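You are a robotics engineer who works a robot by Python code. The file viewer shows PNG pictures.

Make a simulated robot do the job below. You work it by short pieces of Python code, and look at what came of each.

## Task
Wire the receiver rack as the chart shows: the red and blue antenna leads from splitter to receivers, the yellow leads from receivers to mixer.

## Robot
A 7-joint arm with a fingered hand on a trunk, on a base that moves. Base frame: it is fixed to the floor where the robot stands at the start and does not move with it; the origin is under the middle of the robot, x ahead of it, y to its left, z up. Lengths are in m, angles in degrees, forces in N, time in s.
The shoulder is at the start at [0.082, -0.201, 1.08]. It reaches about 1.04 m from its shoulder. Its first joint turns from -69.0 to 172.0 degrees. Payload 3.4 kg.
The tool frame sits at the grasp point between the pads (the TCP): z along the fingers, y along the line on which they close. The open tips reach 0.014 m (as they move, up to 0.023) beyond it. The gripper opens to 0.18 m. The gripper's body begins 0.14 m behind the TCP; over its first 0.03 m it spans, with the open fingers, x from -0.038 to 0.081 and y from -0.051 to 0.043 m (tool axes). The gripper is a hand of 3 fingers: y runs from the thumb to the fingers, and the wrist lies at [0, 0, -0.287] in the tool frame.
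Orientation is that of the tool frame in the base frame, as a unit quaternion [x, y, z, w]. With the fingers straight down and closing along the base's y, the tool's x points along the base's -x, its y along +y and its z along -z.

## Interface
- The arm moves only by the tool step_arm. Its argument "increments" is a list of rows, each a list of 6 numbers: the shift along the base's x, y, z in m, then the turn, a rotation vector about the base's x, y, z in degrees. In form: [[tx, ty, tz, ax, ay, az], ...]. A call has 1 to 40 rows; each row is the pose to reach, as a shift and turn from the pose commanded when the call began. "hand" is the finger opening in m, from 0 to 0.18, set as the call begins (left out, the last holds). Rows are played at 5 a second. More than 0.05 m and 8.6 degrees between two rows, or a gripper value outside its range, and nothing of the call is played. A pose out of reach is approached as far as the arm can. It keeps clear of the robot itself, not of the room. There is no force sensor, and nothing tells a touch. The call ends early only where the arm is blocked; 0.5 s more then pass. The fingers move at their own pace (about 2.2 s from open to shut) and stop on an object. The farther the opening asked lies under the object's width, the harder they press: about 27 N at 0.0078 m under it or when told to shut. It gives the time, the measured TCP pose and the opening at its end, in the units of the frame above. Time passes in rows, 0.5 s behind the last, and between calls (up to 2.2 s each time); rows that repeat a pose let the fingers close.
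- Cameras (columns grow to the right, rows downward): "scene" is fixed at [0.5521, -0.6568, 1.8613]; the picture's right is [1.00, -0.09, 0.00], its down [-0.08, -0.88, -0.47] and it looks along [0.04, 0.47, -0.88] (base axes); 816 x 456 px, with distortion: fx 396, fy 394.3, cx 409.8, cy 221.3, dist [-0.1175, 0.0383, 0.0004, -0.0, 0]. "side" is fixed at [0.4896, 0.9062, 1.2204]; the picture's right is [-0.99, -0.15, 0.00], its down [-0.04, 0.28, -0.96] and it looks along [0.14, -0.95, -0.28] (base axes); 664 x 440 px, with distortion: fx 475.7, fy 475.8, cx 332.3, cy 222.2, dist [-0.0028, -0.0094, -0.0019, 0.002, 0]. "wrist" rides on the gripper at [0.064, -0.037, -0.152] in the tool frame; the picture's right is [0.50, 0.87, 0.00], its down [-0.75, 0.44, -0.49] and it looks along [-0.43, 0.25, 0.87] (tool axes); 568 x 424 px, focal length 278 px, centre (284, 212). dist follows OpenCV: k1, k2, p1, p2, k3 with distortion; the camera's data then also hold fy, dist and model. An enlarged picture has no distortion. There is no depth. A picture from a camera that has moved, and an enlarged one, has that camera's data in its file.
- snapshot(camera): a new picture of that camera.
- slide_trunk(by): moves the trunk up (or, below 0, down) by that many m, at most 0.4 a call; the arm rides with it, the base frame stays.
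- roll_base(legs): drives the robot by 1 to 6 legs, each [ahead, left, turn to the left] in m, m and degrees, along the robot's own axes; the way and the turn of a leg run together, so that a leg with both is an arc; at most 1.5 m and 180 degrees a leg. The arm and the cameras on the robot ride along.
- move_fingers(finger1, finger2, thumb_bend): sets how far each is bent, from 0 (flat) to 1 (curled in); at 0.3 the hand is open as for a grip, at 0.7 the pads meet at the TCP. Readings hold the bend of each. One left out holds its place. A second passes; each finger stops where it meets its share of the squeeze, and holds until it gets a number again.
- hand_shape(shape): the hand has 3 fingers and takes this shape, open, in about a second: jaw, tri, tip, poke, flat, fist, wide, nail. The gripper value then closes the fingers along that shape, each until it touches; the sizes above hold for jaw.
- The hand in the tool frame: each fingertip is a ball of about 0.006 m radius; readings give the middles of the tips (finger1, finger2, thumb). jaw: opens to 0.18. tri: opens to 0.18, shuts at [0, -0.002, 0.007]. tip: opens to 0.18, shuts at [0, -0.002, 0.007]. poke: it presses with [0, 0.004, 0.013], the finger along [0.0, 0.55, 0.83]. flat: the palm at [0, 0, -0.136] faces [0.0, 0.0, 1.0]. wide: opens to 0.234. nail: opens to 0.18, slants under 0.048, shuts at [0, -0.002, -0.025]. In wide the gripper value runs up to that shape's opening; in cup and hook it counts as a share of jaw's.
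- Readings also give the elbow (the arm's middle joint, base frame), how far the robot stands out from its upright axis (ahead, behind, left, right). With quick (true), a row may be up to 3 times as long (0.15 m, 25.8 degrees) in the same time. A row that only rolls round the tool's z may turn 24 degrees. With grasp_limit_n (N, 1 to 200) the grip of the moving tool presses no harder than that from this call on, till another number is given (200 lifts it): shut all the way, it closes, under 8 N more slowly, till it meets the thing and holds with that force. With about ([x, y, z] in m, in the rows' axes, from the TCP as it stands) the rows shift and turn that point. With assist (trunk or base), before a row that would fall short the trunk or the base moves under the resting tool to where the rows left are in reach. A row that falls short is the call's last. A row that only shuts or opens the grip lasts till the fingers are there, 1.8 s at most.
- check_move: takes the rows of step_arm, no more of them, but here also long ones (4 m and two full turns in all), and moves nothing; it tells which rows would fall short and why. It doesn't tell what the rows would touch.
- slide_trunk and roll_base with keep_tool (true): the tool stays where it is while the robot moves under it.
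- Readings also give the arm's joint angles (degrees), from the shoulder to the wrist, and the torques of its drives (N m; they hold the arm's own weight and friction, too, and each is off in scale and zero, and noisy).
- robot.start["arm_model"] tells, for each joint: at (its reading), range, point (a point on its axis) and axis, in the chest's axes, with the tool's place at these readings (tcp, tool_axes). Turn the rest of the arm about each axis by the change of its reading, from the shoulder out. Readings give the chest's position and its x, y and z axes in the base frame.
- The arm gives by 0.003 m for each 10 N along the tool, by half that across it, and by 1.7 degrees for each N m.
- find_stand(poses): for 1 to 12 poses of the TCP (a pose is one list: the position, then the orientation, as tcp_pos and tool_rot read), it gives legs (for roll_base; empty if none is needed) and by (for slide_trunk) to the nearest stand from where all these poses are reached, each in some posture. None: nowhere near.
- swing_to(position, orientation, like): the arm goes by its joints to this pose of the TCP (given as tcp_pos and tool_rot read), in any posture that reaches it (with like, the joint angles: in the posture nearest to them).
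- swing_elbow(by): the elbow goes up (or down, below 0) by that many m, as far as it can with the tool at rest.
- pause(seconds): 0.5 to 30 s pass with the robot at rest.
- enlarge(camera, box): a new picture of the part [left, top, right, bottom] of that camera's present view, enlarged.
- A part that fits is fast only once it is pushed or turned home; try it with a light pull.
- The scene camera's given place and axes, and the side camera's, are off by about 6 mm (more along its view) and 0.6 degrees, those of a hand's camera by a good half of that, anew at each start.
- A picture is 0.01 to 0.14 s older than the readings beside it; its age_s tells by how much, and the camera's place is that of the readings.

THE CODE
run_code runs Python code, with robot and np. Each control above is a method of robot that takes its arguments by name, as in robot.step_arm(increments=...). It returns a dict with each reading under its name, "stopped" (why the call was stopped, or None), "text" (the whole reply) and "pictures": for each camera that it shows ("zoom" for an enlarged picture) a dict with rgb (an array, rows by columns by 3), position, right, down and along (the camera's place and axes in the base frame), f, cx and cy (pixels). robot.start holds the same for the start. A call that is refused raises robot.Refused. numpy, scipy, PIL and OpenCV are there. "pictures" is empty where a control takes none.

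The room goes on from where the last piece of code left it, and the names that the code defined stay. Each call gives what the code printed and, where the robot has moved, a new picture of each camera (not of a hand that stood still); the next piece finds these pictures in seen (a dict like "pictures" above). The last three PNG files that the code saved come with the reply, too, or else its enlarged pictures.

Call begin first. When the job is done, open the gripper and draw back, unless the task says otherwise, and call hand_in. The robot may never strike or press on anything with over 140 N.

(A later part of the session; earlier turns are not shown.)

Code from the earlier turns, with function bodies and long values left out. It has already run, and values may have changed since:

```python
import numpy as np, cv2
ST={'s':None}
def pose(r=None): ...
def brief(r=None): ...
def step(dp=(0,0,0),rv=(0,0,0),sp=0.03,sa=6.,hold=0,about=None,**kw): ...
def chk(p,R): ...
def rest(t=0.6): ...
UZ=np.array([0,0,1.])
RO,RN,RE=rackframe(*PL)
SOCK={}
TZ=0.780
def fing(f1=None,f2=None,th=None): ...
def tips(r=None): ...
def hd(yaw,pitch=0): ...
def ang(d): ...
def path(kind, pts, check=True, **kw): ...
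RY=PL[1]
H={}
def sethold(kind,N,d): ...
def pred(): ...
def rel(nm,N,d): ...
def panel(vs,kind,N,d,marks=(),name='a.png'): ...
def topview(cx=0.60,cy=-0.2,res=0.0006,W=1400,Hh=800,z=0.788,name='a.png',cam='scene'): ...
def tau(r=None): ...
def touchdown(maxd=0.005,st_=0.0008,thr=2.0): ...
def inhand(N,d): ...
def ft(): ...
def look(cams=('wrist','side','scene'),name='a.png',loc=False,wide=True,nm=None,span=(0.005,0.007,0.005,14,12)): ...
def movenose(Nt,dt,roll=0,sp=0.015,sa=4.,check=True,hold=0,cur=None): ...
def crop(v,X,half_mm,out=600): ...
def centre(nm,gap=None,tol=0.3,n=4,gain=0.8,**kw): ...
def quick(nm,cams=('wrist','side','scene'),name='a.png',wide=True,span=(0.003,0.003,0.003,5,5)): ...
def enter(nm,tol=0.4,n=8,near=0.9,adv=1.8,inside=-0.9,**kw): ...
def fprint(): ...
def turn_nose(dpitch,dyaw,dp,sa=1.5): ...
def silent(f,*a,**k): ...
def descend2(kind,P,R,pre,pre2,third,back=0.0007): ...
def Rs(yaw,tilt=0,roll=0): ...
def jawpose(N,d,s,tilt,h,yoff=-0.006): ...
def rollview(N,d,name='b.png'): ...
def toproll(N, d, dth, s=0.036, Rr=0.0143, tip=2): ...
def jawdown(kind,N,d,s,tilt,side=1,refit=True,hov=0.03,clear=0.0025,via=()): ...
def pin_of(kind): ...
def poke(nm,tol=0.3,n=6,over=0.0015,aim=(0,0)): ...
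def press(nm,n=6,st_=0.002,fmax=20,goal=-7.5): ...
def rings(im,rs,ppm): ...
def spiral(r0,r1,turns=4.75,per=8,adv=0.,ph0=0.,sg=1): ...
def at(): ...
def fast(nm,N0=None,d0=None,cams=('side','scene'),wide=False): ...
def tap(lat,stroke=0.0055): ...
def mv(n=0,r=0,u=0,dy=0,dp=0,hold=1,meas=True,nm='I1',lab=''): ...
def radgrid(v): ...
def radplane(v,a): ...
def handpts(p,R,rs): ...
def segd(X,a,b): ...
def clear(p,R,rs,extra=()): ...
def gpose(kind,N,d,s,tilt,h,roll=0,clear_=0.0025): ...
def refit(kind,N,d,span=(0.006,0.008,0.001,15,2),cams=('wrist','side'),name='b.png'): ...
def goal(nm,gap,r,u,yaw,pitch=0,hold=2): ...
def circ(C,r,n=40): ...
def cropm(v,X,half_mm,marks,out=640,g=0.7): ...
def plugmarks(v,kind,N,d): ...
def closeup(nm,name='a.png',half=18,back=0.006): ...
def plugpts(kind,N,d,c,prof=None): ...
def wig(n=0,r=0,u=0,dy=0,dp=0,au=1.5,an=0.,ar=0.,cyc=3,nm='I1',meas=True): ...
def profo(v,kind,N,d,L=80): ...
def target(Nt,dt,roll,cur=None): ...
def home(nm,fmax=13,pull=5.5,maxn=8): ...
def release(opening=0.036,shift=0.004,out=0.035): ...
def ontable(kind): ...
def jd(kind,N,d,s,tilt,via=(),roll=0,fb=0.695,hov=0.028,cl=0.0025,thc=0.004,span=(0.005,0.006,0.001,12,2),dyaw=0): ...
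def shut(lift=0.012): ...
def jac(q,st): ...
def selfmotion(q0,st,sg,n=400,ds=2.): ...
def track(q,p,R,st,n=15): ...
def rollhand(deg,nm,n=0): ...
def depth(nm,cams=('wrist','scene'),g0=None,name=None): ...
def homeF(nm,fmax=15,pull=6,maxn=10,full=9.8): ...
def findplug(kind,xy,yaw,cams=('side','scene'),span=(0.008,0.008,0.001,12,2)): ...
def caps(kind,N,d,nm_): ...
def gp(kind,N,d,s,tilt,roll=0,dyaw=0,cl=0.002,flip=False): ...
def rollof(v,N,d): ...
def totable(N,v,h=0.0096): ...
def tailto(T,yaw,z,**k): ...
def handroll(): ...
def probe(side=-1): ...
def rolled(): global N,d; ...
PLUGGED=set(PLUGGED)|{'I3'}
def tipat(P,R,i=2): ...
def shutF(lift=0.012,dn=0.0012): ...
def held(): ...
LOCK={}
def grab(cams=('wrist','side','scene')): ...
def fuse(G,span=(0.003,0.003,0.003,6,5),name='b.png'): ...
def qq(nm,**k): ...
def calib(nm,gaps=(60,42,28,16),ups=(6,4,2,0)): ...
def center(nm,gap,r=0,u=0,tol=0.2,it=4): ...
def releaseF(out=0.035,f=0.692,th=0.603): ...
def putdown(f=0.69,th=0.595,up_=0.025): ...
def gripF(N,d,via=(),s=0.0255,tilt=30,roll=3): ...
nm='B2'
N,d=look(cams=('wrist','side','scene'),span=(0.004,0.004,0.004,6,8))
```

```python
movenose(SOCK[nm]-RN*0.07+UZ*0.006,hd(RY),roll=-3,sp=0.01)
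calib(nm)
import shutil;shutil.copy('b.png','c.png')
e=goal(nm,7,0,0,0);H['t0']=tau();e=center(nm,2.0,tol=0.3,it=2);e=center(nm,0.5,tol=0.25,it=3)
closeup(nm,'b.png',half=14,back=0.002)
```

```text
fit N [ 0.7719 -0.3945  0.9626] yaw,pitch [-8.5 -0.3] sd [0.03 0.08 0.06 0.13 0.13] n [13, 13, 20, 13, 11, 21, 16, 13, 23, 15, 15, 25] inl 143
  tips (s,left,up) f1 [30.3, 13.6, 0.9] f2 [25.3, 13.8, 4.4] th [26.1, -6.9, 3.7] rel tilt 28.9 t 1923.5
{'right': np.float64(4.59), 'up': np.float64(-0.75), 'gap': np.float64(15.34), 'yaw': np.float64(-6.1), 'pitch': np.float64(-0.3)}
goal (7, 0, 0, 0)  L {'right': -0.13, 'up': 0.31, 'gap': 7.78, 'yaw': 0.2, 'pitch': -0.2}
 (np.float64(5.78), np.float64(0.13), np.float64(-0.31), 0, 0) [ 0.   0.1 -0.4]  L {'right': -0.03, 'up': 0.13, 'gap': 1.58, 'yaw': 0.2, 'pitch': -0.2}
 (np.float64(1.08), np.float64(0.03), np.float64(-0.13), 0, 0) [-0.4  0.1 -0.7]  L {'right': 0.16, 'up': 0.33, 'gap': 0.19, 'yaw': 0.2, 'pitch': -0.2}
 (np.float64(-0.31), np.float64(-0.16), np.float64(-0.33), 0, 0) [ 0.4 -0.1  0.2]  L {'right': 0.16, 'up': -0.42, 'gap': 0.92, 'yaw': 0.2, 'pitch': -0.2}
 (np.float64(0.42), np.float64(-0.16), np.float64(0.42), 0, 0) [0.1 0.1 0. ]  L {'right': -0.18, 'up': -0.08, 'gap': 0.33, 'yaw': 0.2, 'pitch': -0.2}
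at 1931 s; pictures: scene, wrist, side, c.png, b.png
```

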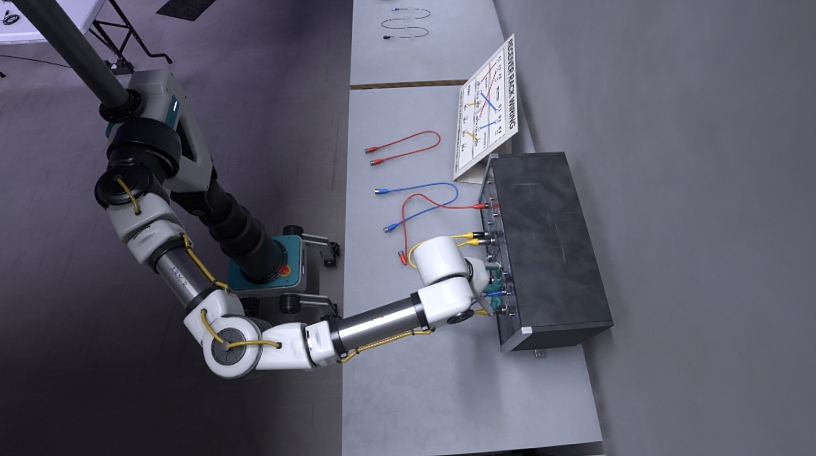

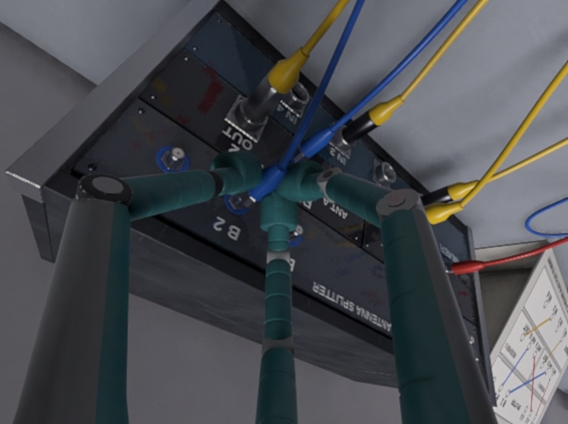

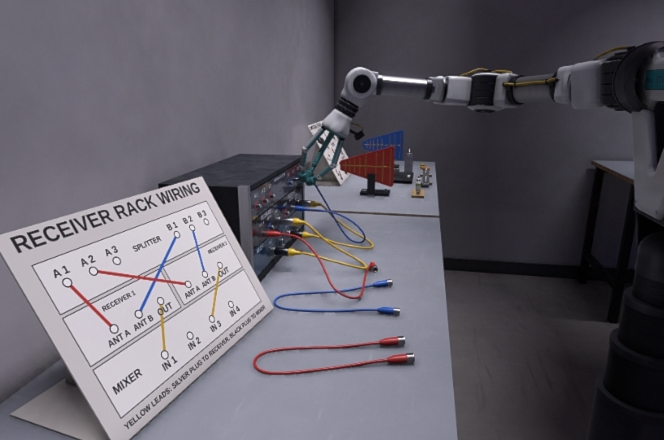

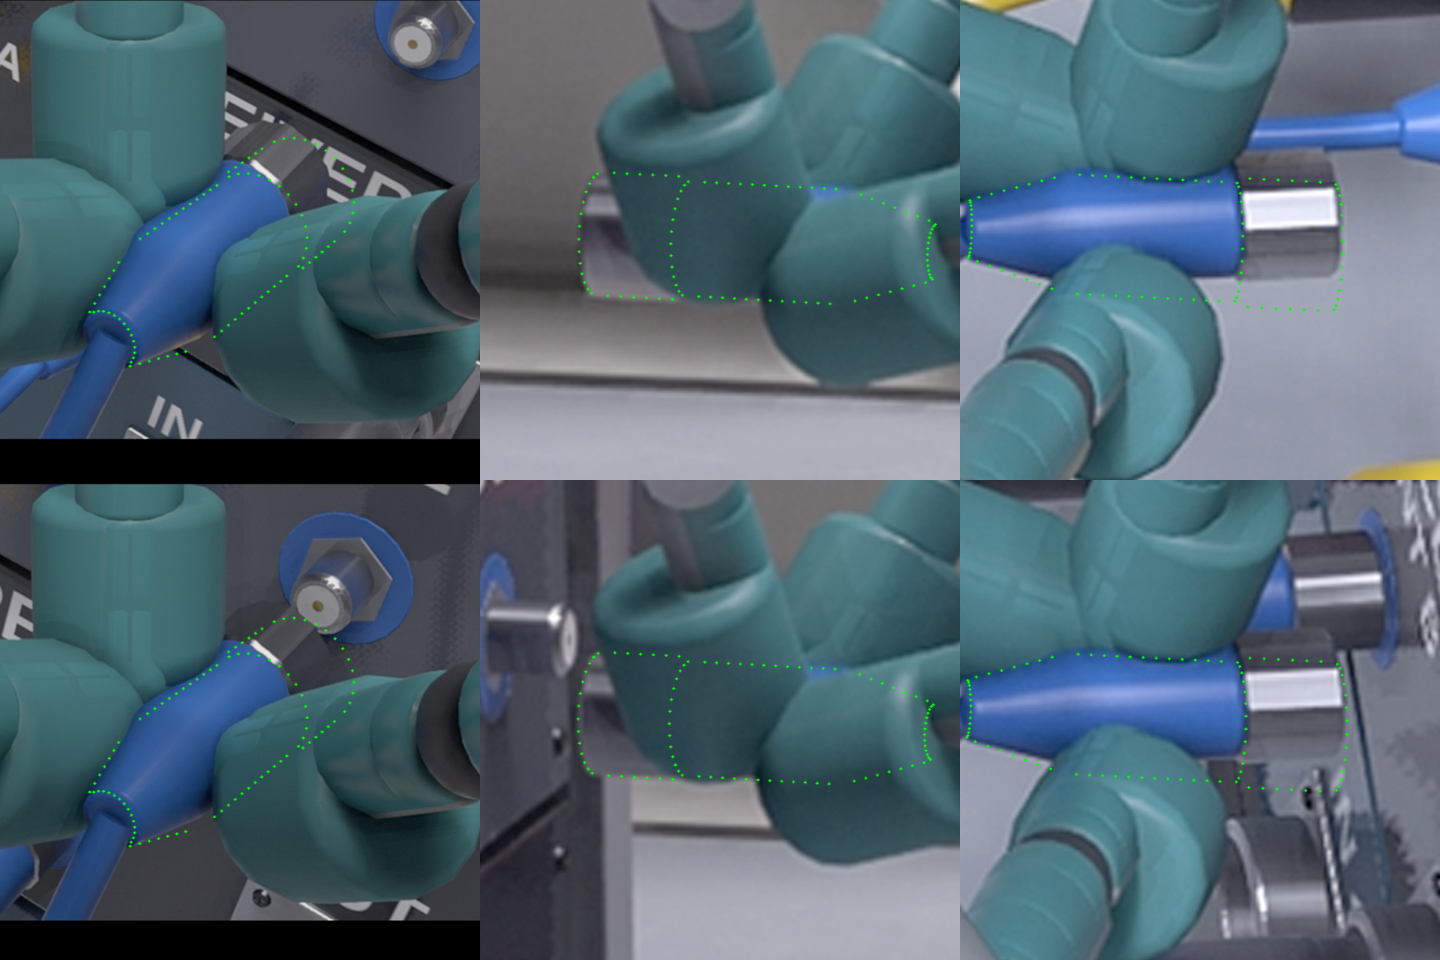

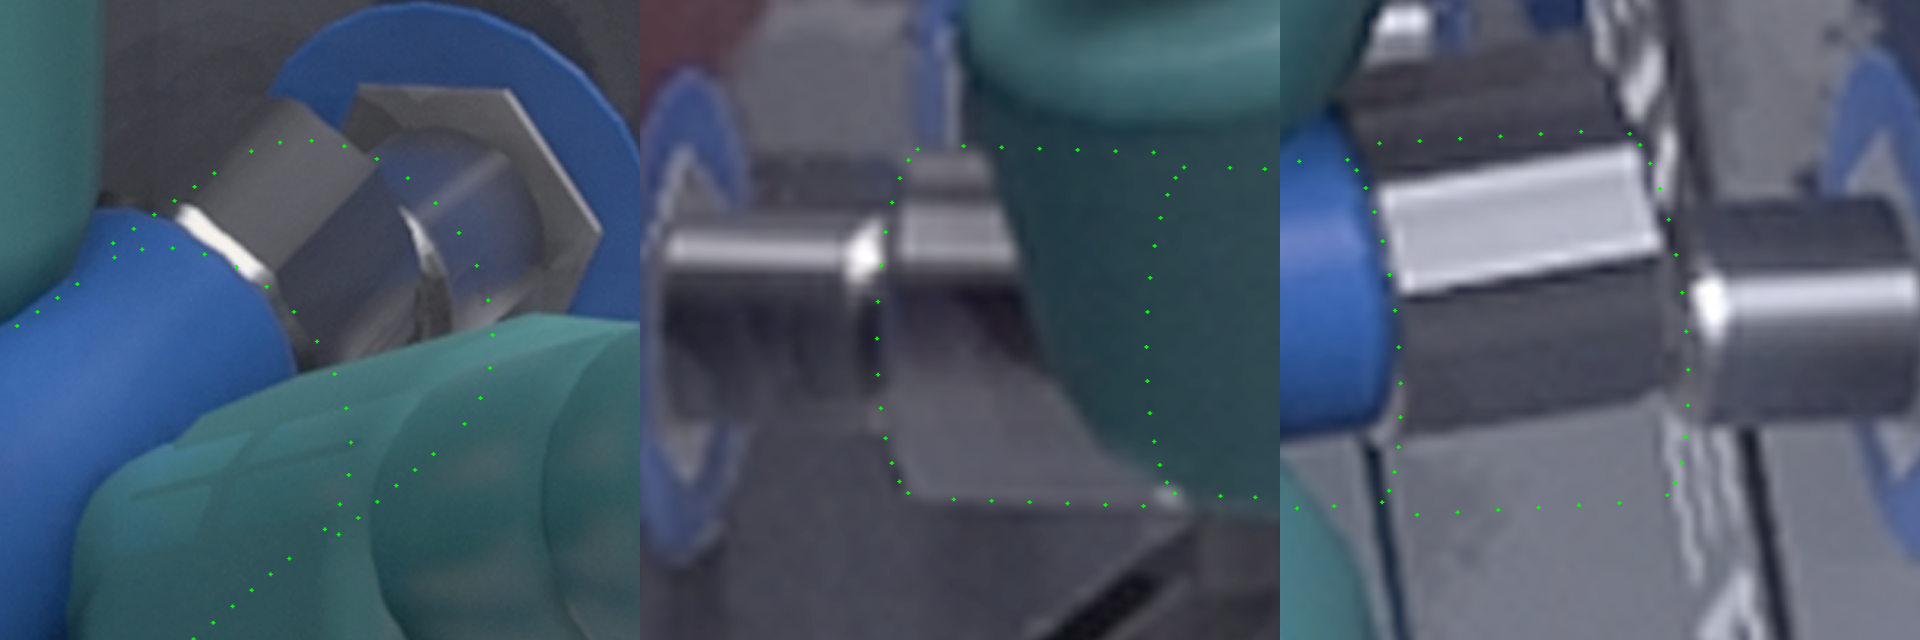

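```python
nm='B2'
N,d=H['last'];print(rel(nm,N,d),[round(float(x),1) for x in ang(d)])
step(-RN*0.016,sp=0.004,hold=1)
N2=N-RN*0.016-RE*0.0045
sethold('F',N2,hd(RY+6));LOCK['on']=False
G=[grab()]
step(-RN*0.015+UZ*0.002,sp=0.005,hold=1);G.append(grab())
step(-RN*0.015+UZ*0.002,sp=0.005,hold=1);G.append(grab())
step(-RN*0.015+UZ*0.002,sp=0.005,hold=1);G.append(grab())
H['G']=G
N,d=fuse(G,span=(0.0015,0.0015,0.0015,2,2));print(rel(nm,N,d));ft()
```

```text
{'right': np.float64(-0.18), 'up': np.float64(-0.08), 'gap': np.float64(0.33), 'yaw': np.float64(0.2), 'pitch': np.float64(-0.2)} [-2.2, -0.2]
fit N [ 0.7256 -0.3841  0.9698] yaw,pitch [3.5 0.1] sd [0.03 0.03 0.05 0.09 0.19] n [18, 15, 34, 19, 11, 35, 26, 17, 26, 21, 15, 45] inl 238
  tips (s,left,up) f1 [28.7, 11.6, 1.2] f2 [23.7, 11.3, 4.7] th [26.6, -9.2, 4.0] rel tilt 29.2 t 1939.7
{'right': np.float64(-3.89), 'up': np.float64(6.46), 'gap': np.float64(61.98), 'yaw': np.float64(5.8), 'pitch': np.float64(0.1)}
  t 1939.7 [0.71, 0.71, 0.63] [[1.9, 2.3, 7.5], [-4.1, 1.6, 6.9], [0.2, -18.6, 5.2]] pair 21.1 h [190.9 194.4 193.7]
at 1940 s; pictures: scene, wrist, side, b.png
```

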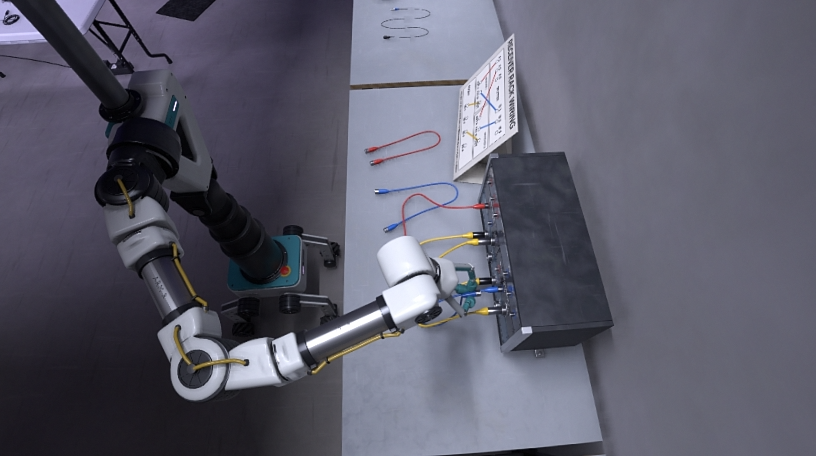

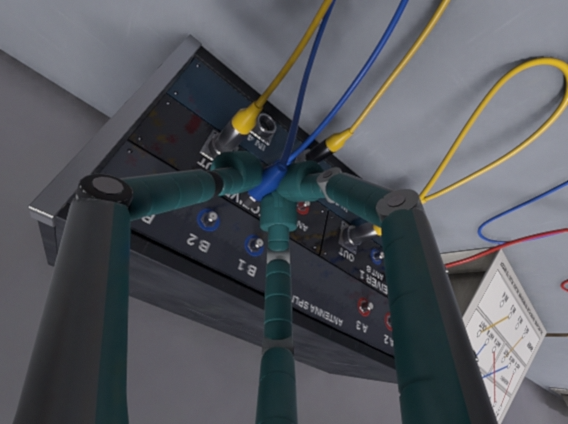

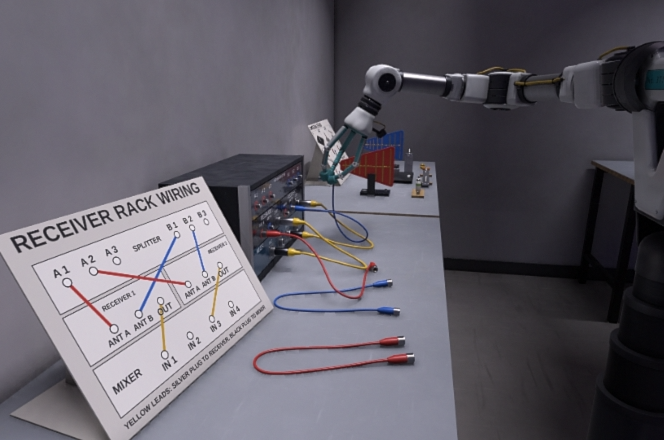

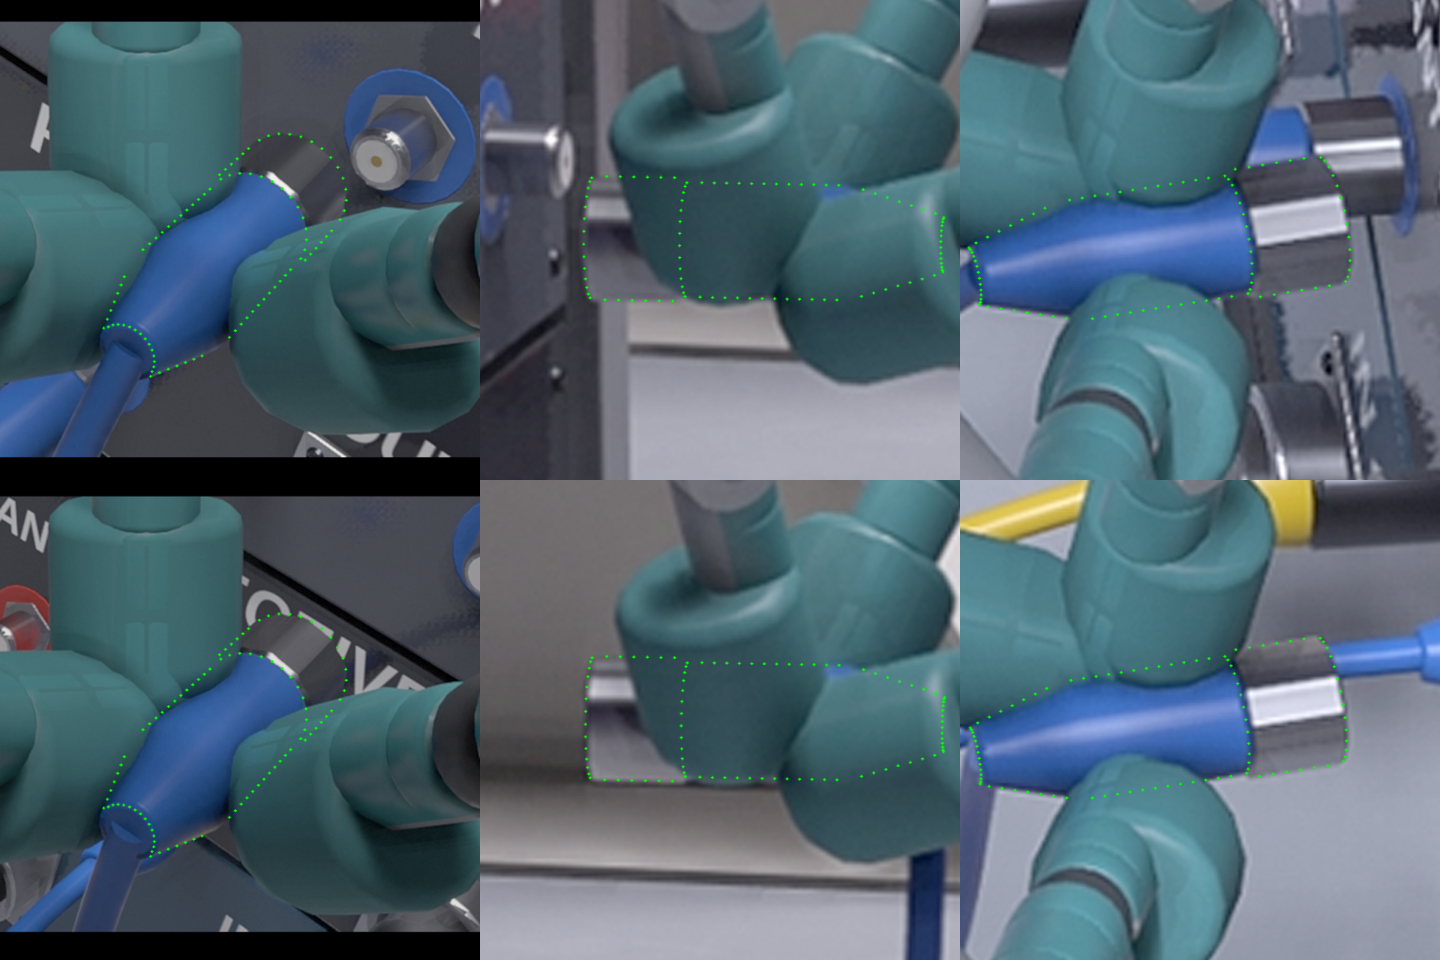

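```python
goal(nm,20,0,0.5,0);
e=goal(nm,7,-0.2,0.2,0); H['t0']=tau()
center(nm,2,r=-0.2,u=0.2,tol=.3,it=2); center(nm,0.3,r=-0.2,u=0.2,tol=.2,it=2)
closeup(nm,'b.png',half=14,back=0.002);print(clear(*pose(),(0.003,0.005,0.018)),handroll())
```

```text
goal (20, 0, 0.5, 0)  L {'right': -0.24, 'up': 0.2, 'gap': 20.55, 'yaw': 0.1, 'pitch': -0.3}
goal (7, -0.2, 0.2, 0)  L {'right': -0.02, 'up': 1.03, 'gap': 6.22, 'yaw': 0.0, 'pitch': 0.1}
 (np.float64(4.22), np.float64(-0.18), np.float64(-0.83), 0, 0) [-0.   0.2 -0.5]  L {'right': -0.22, 'up': 0.05, 'gap': 2.43, 'yaw': 0.0, 'pitch': 0.1}
 (np.float64(2.13), np.float64(0.02), np.float64(0.15), 0, 0) [ 0.3 -0.2 -0.1]  L {'right': -0.9, 'up': 0.35, 'gap': -0.19, 'yaw': 0.0, 'pitch': 0.2}
 (np.float64(-0.49), np.float64(0.7), np.float64(-0.15), 0, 0) [ 0.2  0.2 -0.1]  L {'right': 0.17, 'up': -0.41, 'gap': 0.58, 'yaw': 0.0, 'pitch': 0.1}
{'B2': 13.8, 'rack': 16.8, 'B1': 23.5, 'B3': 27.1} -0.2
at 1951 s; pictures: scene, wrist, side, b.png
```

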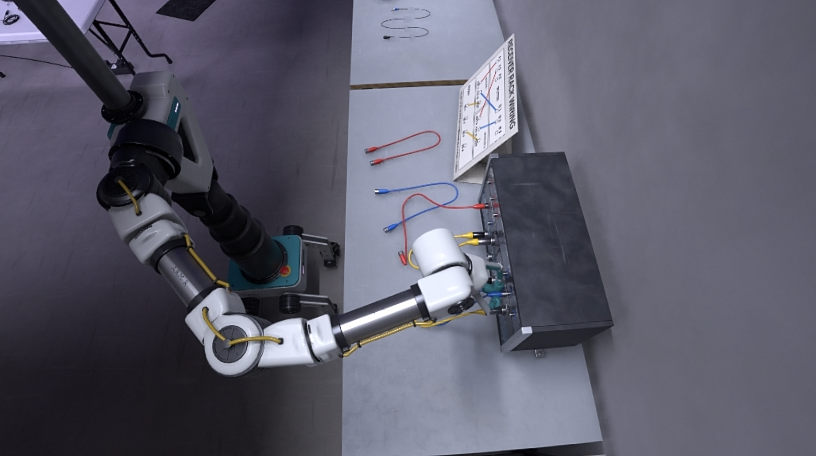

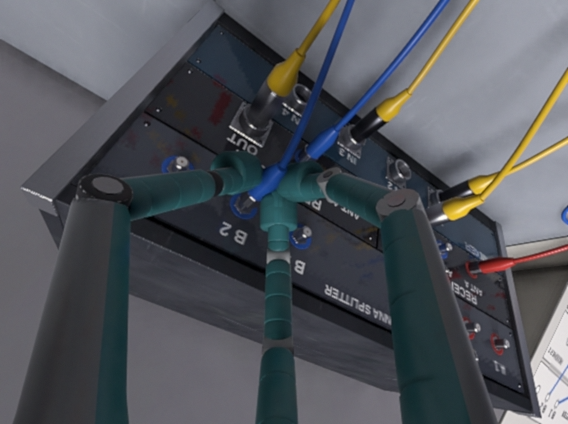

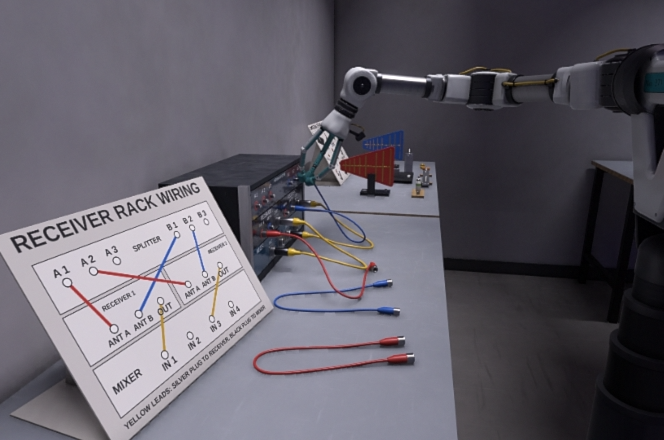

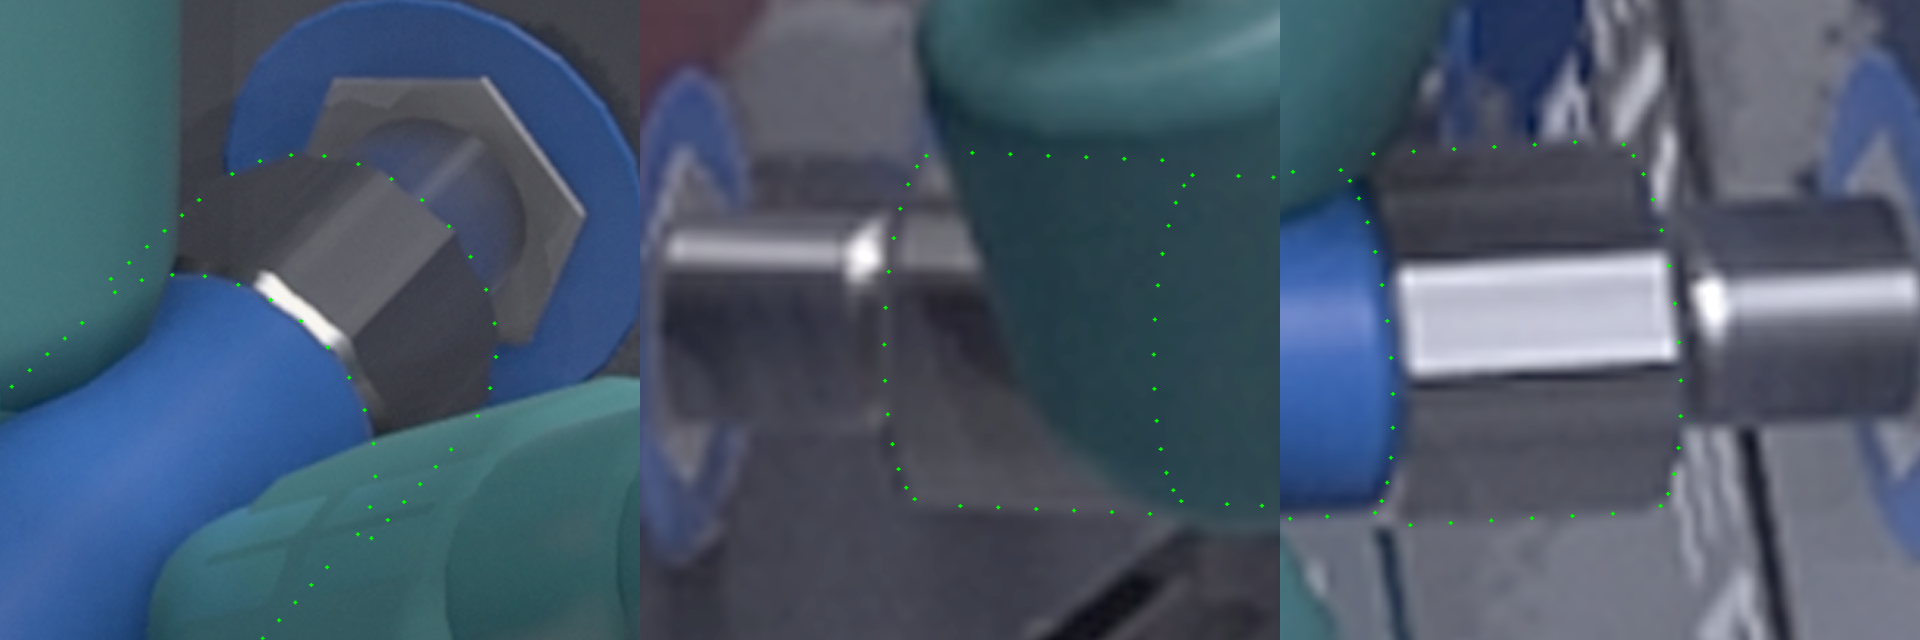

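```python
mv(n=0.5,u=0.35,r=-0.15,nm=nm)
for i in range(3):
    e=mv(n=1.5,nm=nm)
    if silent(fprint)[0]>7: break
closeup(nm,'b.png',half=14,back=0.002)
```

```text
(0.5, -0.15, 0.35, 0, 0) [ 0.   0.1 -0.3]  L {'right': 0.32, 'up': -0.06, 'gap': 0.57, 'yaw': 0.0, 'pitch': 0.1}
 (1.5, 0, 0, 0, 0) [ 0.8 -0.1 -0.5]  L {'right': 0.27, 'up': 0.1, 'gap': -0.73, 'yaw': 0.0, 'pitch': 0.1}
 (1.5, 0, 0, 0, 0) [ 2.2 -0.1 -0.5]  L {'right': 0.36, 'up': 0.4, 'gap': -1.63, 'yaw': 0.0, 'pitch': 0.1}
 (1.5, 0, 0, 0, 0) [ 3.1 -0.2 -0.3]  L {'right': 0.31, 'up': 0.59, 'gap': -2.96, 'yaw': 0.0, 'pitch': 0.1}
at 1956 s; pictures: scene, wrist, side, b.png
```

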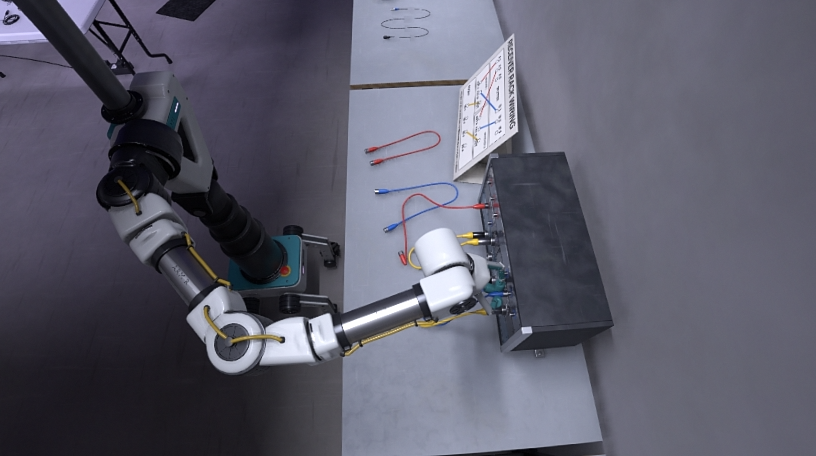

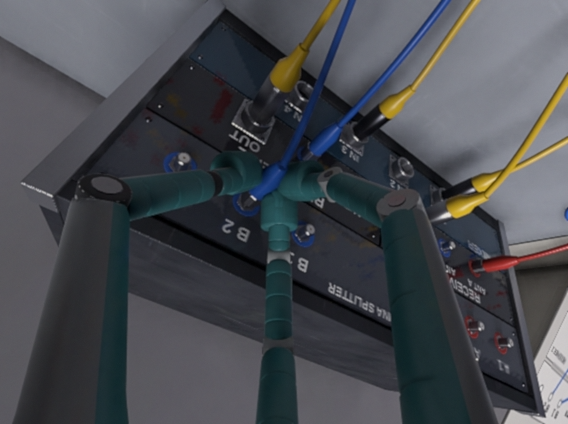

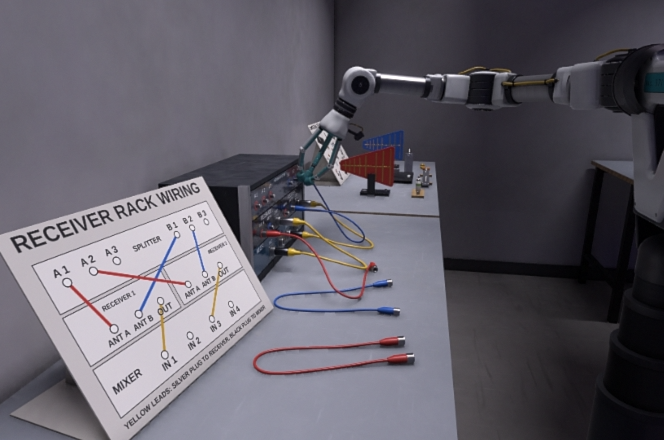

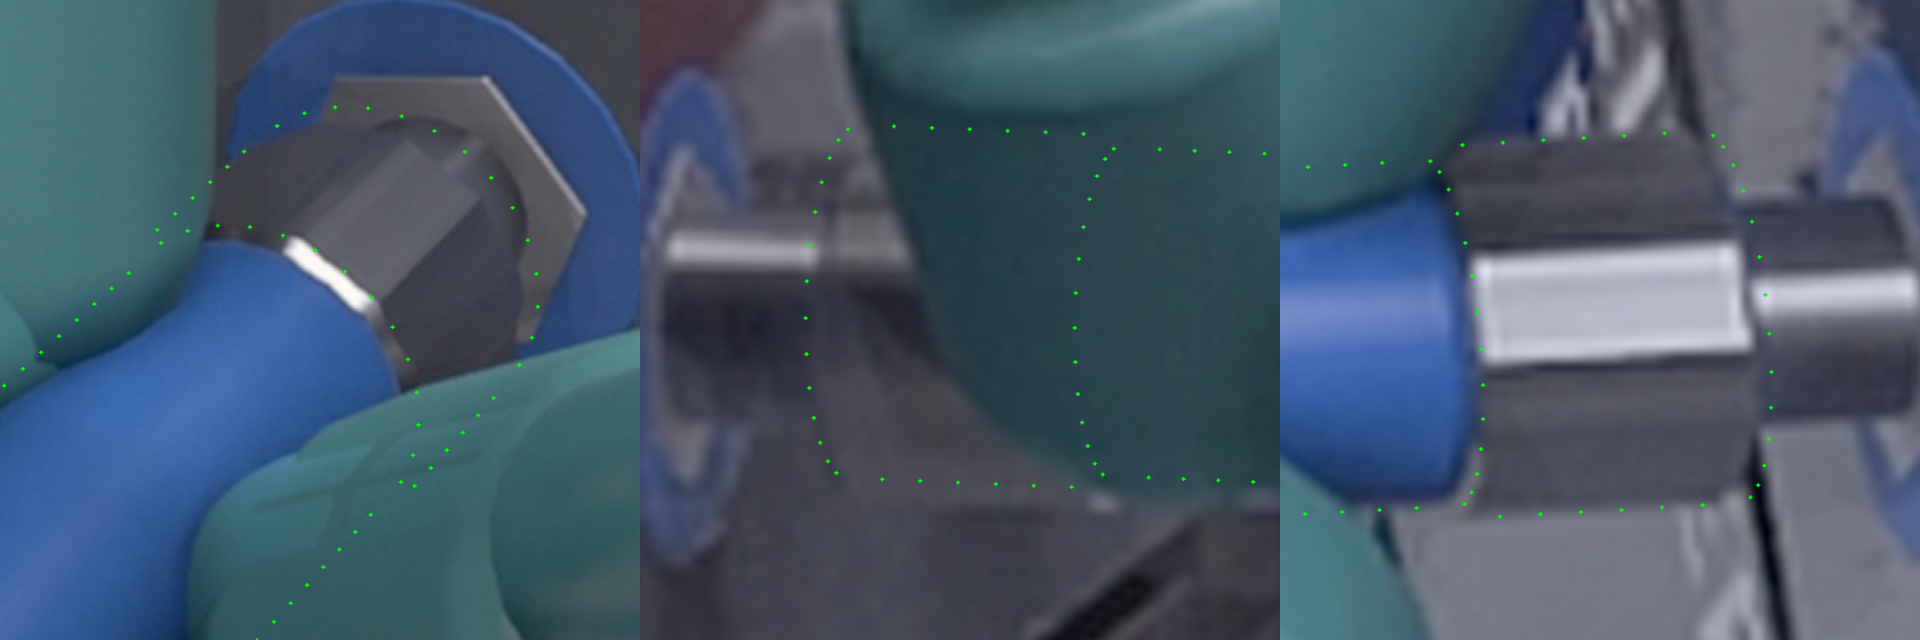

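```python
LOCK['on']=False
ok=homeF(nm);print(ok)
```

```text
(2, 0, 0, 0, 0) [ 5.5 -0.   0.7]
 (2, 0, 0, 0, 0) [ 8.1 -0.2  0.9]
 (2, 0, 0, 0, 0) [ 9.6 -0.4  0.9]
 (2, 0, 0, 0, 0) [12.4 -0.2  1.3]
 (2, 0, 0, 0, 0) [15.   0.1  1.3]
 (2, 0, 0, 0, 0) [11.8 -0.   1. ]
 (2, 0, 0, 0, 0) [15.5  0.9  1.6]
pressed depth 10.41 {'B2': 3.4, 'rack': 3.5, 'B3': 15.8, 'B1': 19.9}
 (np.float64(-6.442419715850753), 0, 0, 0, 0) [ 0.9 -0.5  1.4]
 (-0.9, 0, 0, 0, 0) [-3.3 -0.5  1.5]
 (-0.9, 0, 0, 0, 0) [-5.2 -0.6  1.5]
 (-0.9, 0, 0, 0, 0) [-6.5 -1.2  1. ]
pulled depth 9.72 NOT SURE
 (np.float64(2.920572965268822), 0, 0, 0, 0) [-0.7 -0.5  1.7]
False
at 1967 s; pictures: scene, wrist, side, b.png
```

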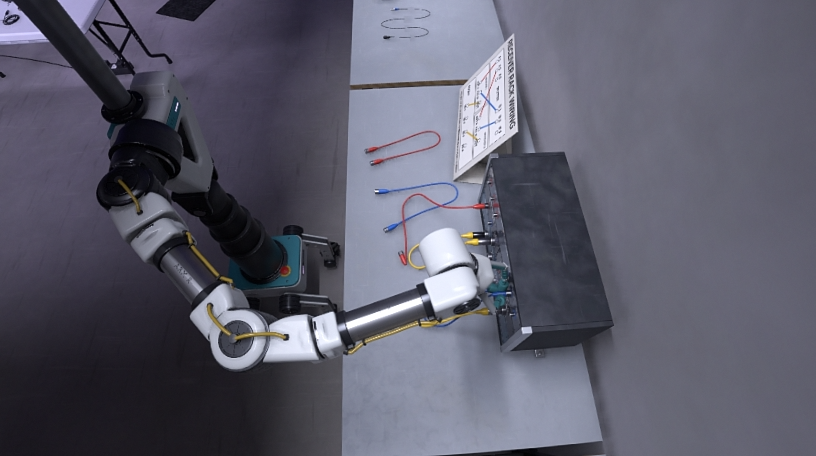

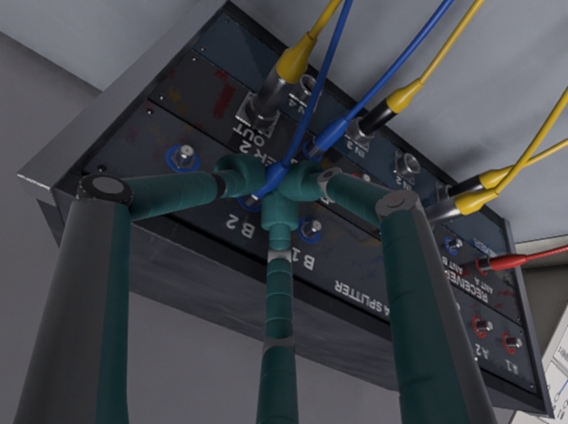

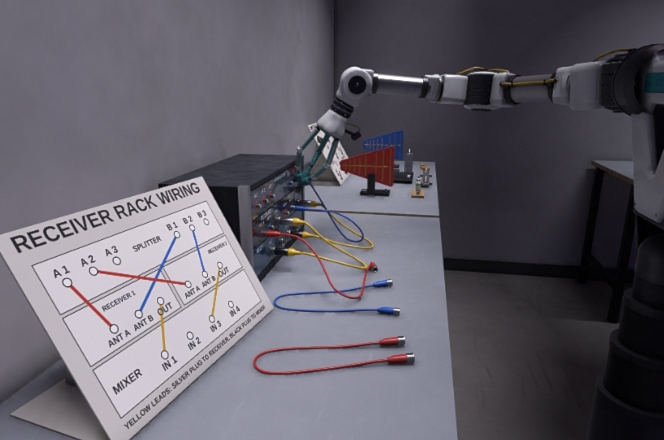

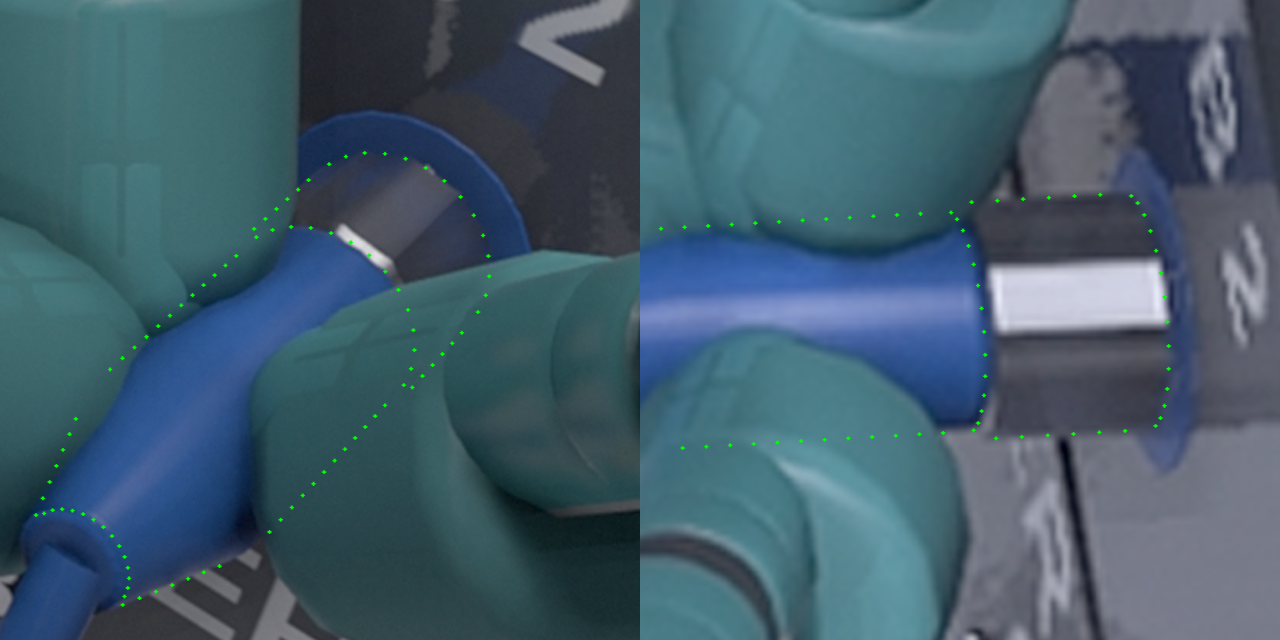

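```python
mv(n=0.8,u=-0.5,nm=nm,meas=False)
releaseF()
print(depth(nm,cams=('side','scene'),name='b.png'),fast(nm));PLUGGED.add('B2')
```

```text
(0.8, 0, -0.5, 0, 0) [ 2.1 -1.3  1.7]
  t 1968.9 [0.69, 0.69, 0.6] [[8.2, 3.4, 8.3], [-7.4, 4.2, 6.9], [-0.3, -22.9, 5.6]] pair 27.8 h [179.  187.9 185.6]
   F(back,right,up) [ 0.1 -0.5 -0.1] [[0.0082, 0.0034, 0.0083], [-0.0003, -0.0229, 0.0056]]
   F(back,right,up) [ 0.7 -0.   0.5] [[0.0066, 0.004, 0.0068], [-0.0003, -0.0229, 0.0056]]
   F(back,right,up) [-0.2  0.2  0.1] [[0.0083, 0.0037, 0.007], [0.0008, -0.0274, 0.0075]]
9.99 {'right': np.float64(0.01), 'up': np.float64(-0.09), 'gap': np.float64(-9.96), 'yaw': np.float64(0.8), 'pitch': np.float64(1.9), 'inl': 109}
at 1971 s; pictures: scene, wrist, side, b.png
```

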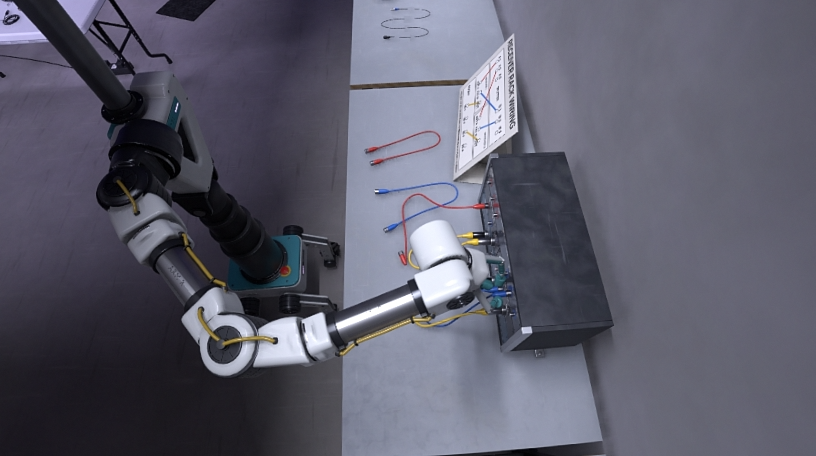

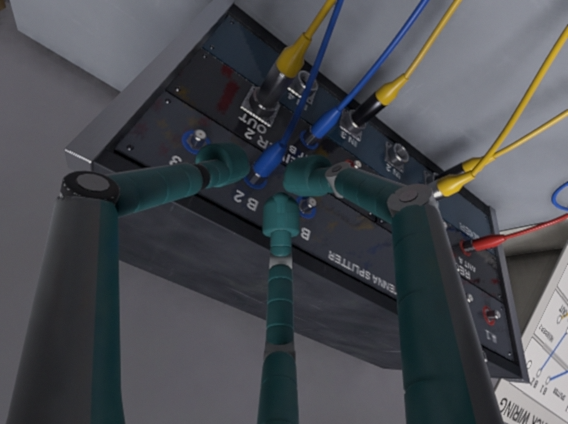

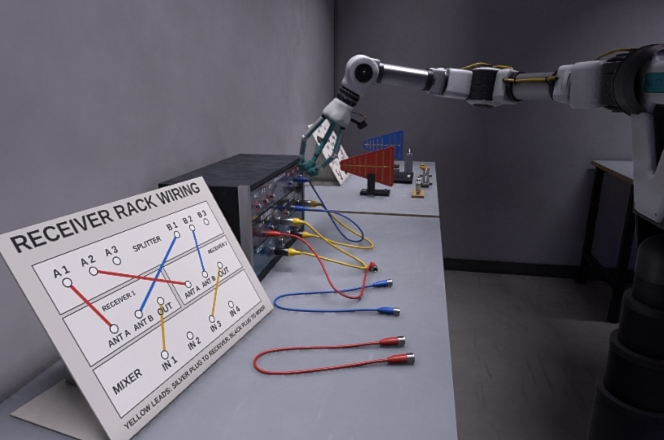

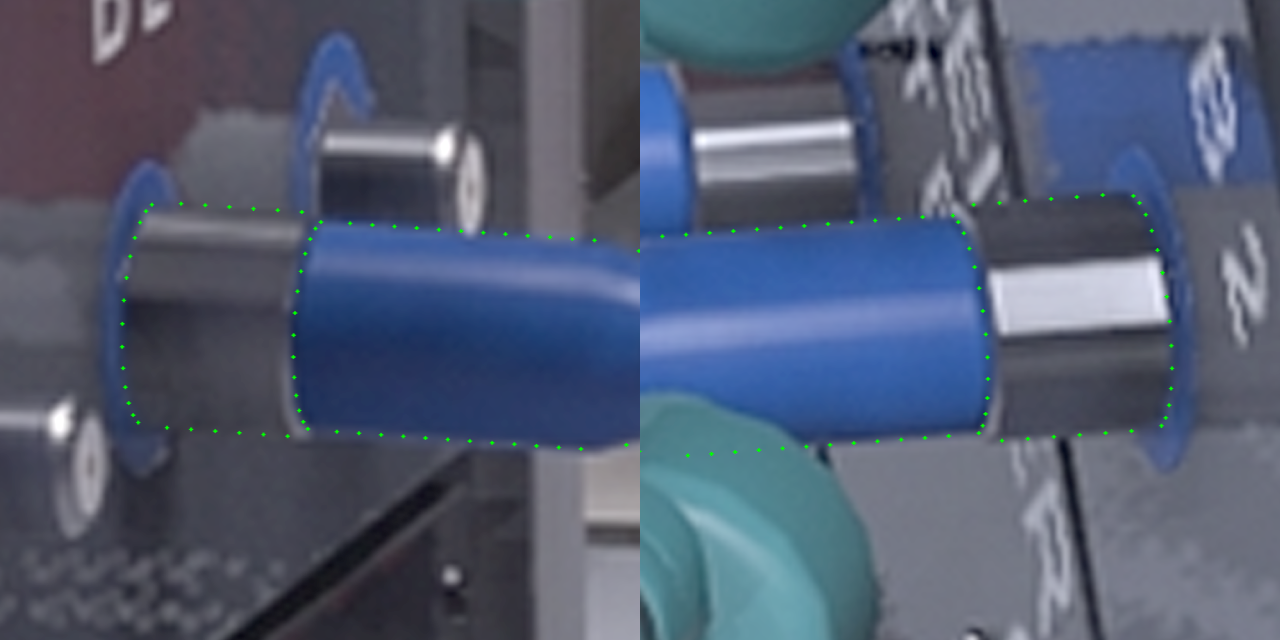

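```python
p,R=pose();print(p)
step([-0.04,0,0.02],sp=0.012)
path('0',[([0.64,-0.45,1.01],Rs(15,18,0)),([0.56,-0.62,0.98],Rs(40,10,0))]);rest();brief()
topview(0.60,-0.12,0.0005,1500,900,name='a.png')
print({k:v.round(3).tolist() for k,v in SOCK.items()})
```

```text
[ 0.7521 -0.3806  1.002 ]
t 1977.0 tcp [0.5599, -0.6211, 0.9802] q [88.3, 73.1, -76.5, 54.3, -88.1, 91.3, 31.3] bend [0.69, 0.69, 0.6] stopped None
{'A1': [0.8, -0.081, 0.964], 'A2': [0.798, -0.131, 0.964], 'A3': [0.796, -0.181, 0.963], 'B1': [0.789, -0.341, 0.963], 'B2': [0.787, -0.391, 0.963], 'B3': [0.785, -0.441, 0.963], 'R1A': [0.799, -0.11, 0.889], 'R1B': [0.797, -0.165, 0.889], 'R2A': [0.791, -0.301, 0.889], 'R2B': [0.789, -0.356, 0.889], 'R1O': [0.794, -0.221, 0.889], 'R2O': [0.786, -0.41, 0.889], 'I1': [0.796, -0.171, 0.826], 'I2': [0.793, -0.241, 0.826], 'I3': [0.79, -0.31, 0.826], 'I4': [0.788, -0.38, 0.826]}
at 1977 s; pictures: scene, wrist, side, a.png
```

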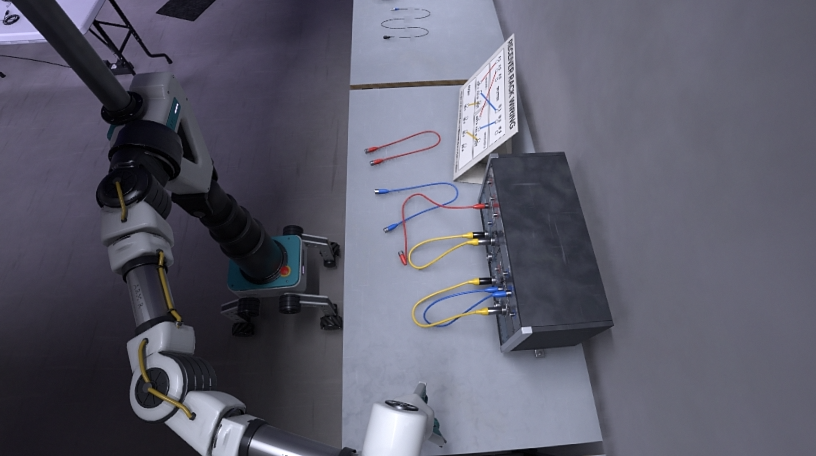

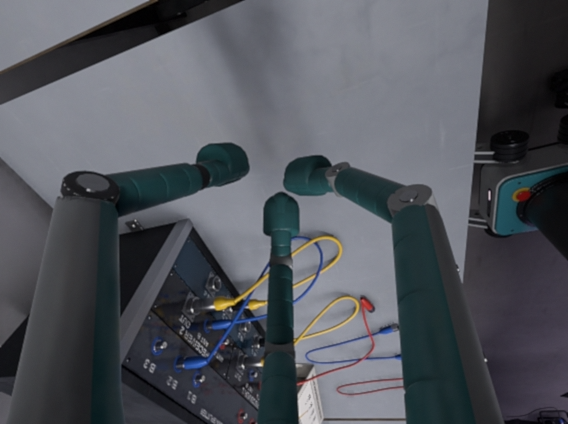

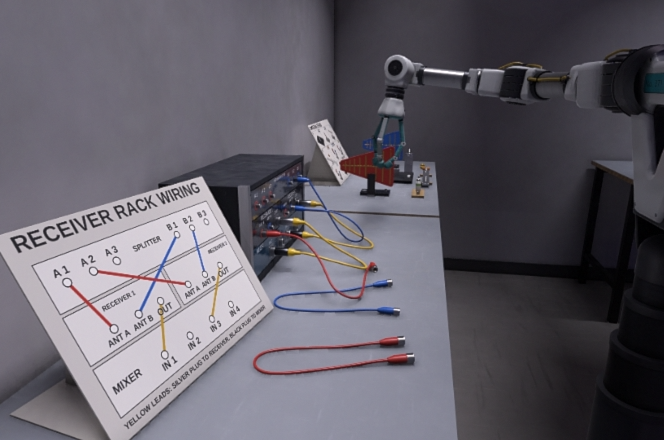

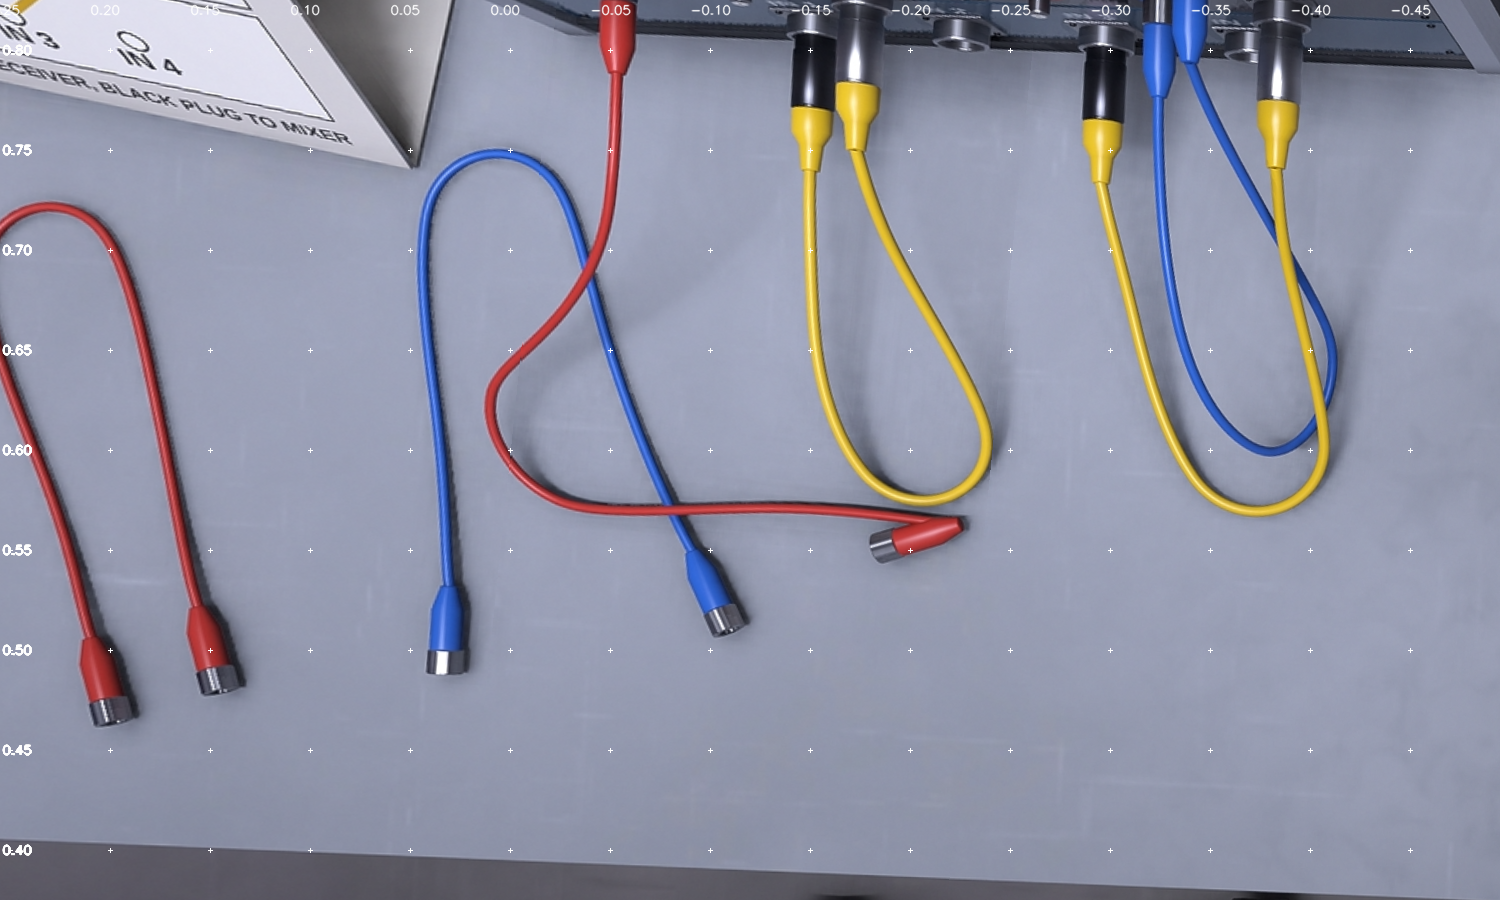

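```python
N,d,vs=findplug('F',(0.551,-0.181),106);panel(vs,'F',N,d,[],'b.png');print(N,ang(d),N-d*0.044)
fing(0.6,0.6,0.603);ft()
R=Rs(95,0,18);tp=np.array(ST['s']['fingertips']);print((tp@R.T-tp[2]@R.T).round(4))
```

```text
fit N [ 0.5509 -0.1832  0.7878] yaw,pitch [106.5   0.3] sd [0.05 0.06 0.07 0.11 0.13] n [78, 52] inl 111
[ 0.5509 -0.1832  0.7878] (np.float64(106.53316527506628), np.float64(0.34592769042600974)) [ 0.5635 -0.2254  0.7876]
  t 1977.9 [0.6, 0.6, 0.6] [[25.0, 14.3, 7.2], [-25.3, 16.0, 6.7], [0.8, -27.4, 7.5]] pair 48.2 h [188.7 198.1 192.7]
[[-0.0373 -0.0276  0.0132]
 [-0.0431  0.0224  0.0142]
 [ 0.      0.      0.    ]]
at 1978 s; pictures: scene, wrist, side, b.png
```

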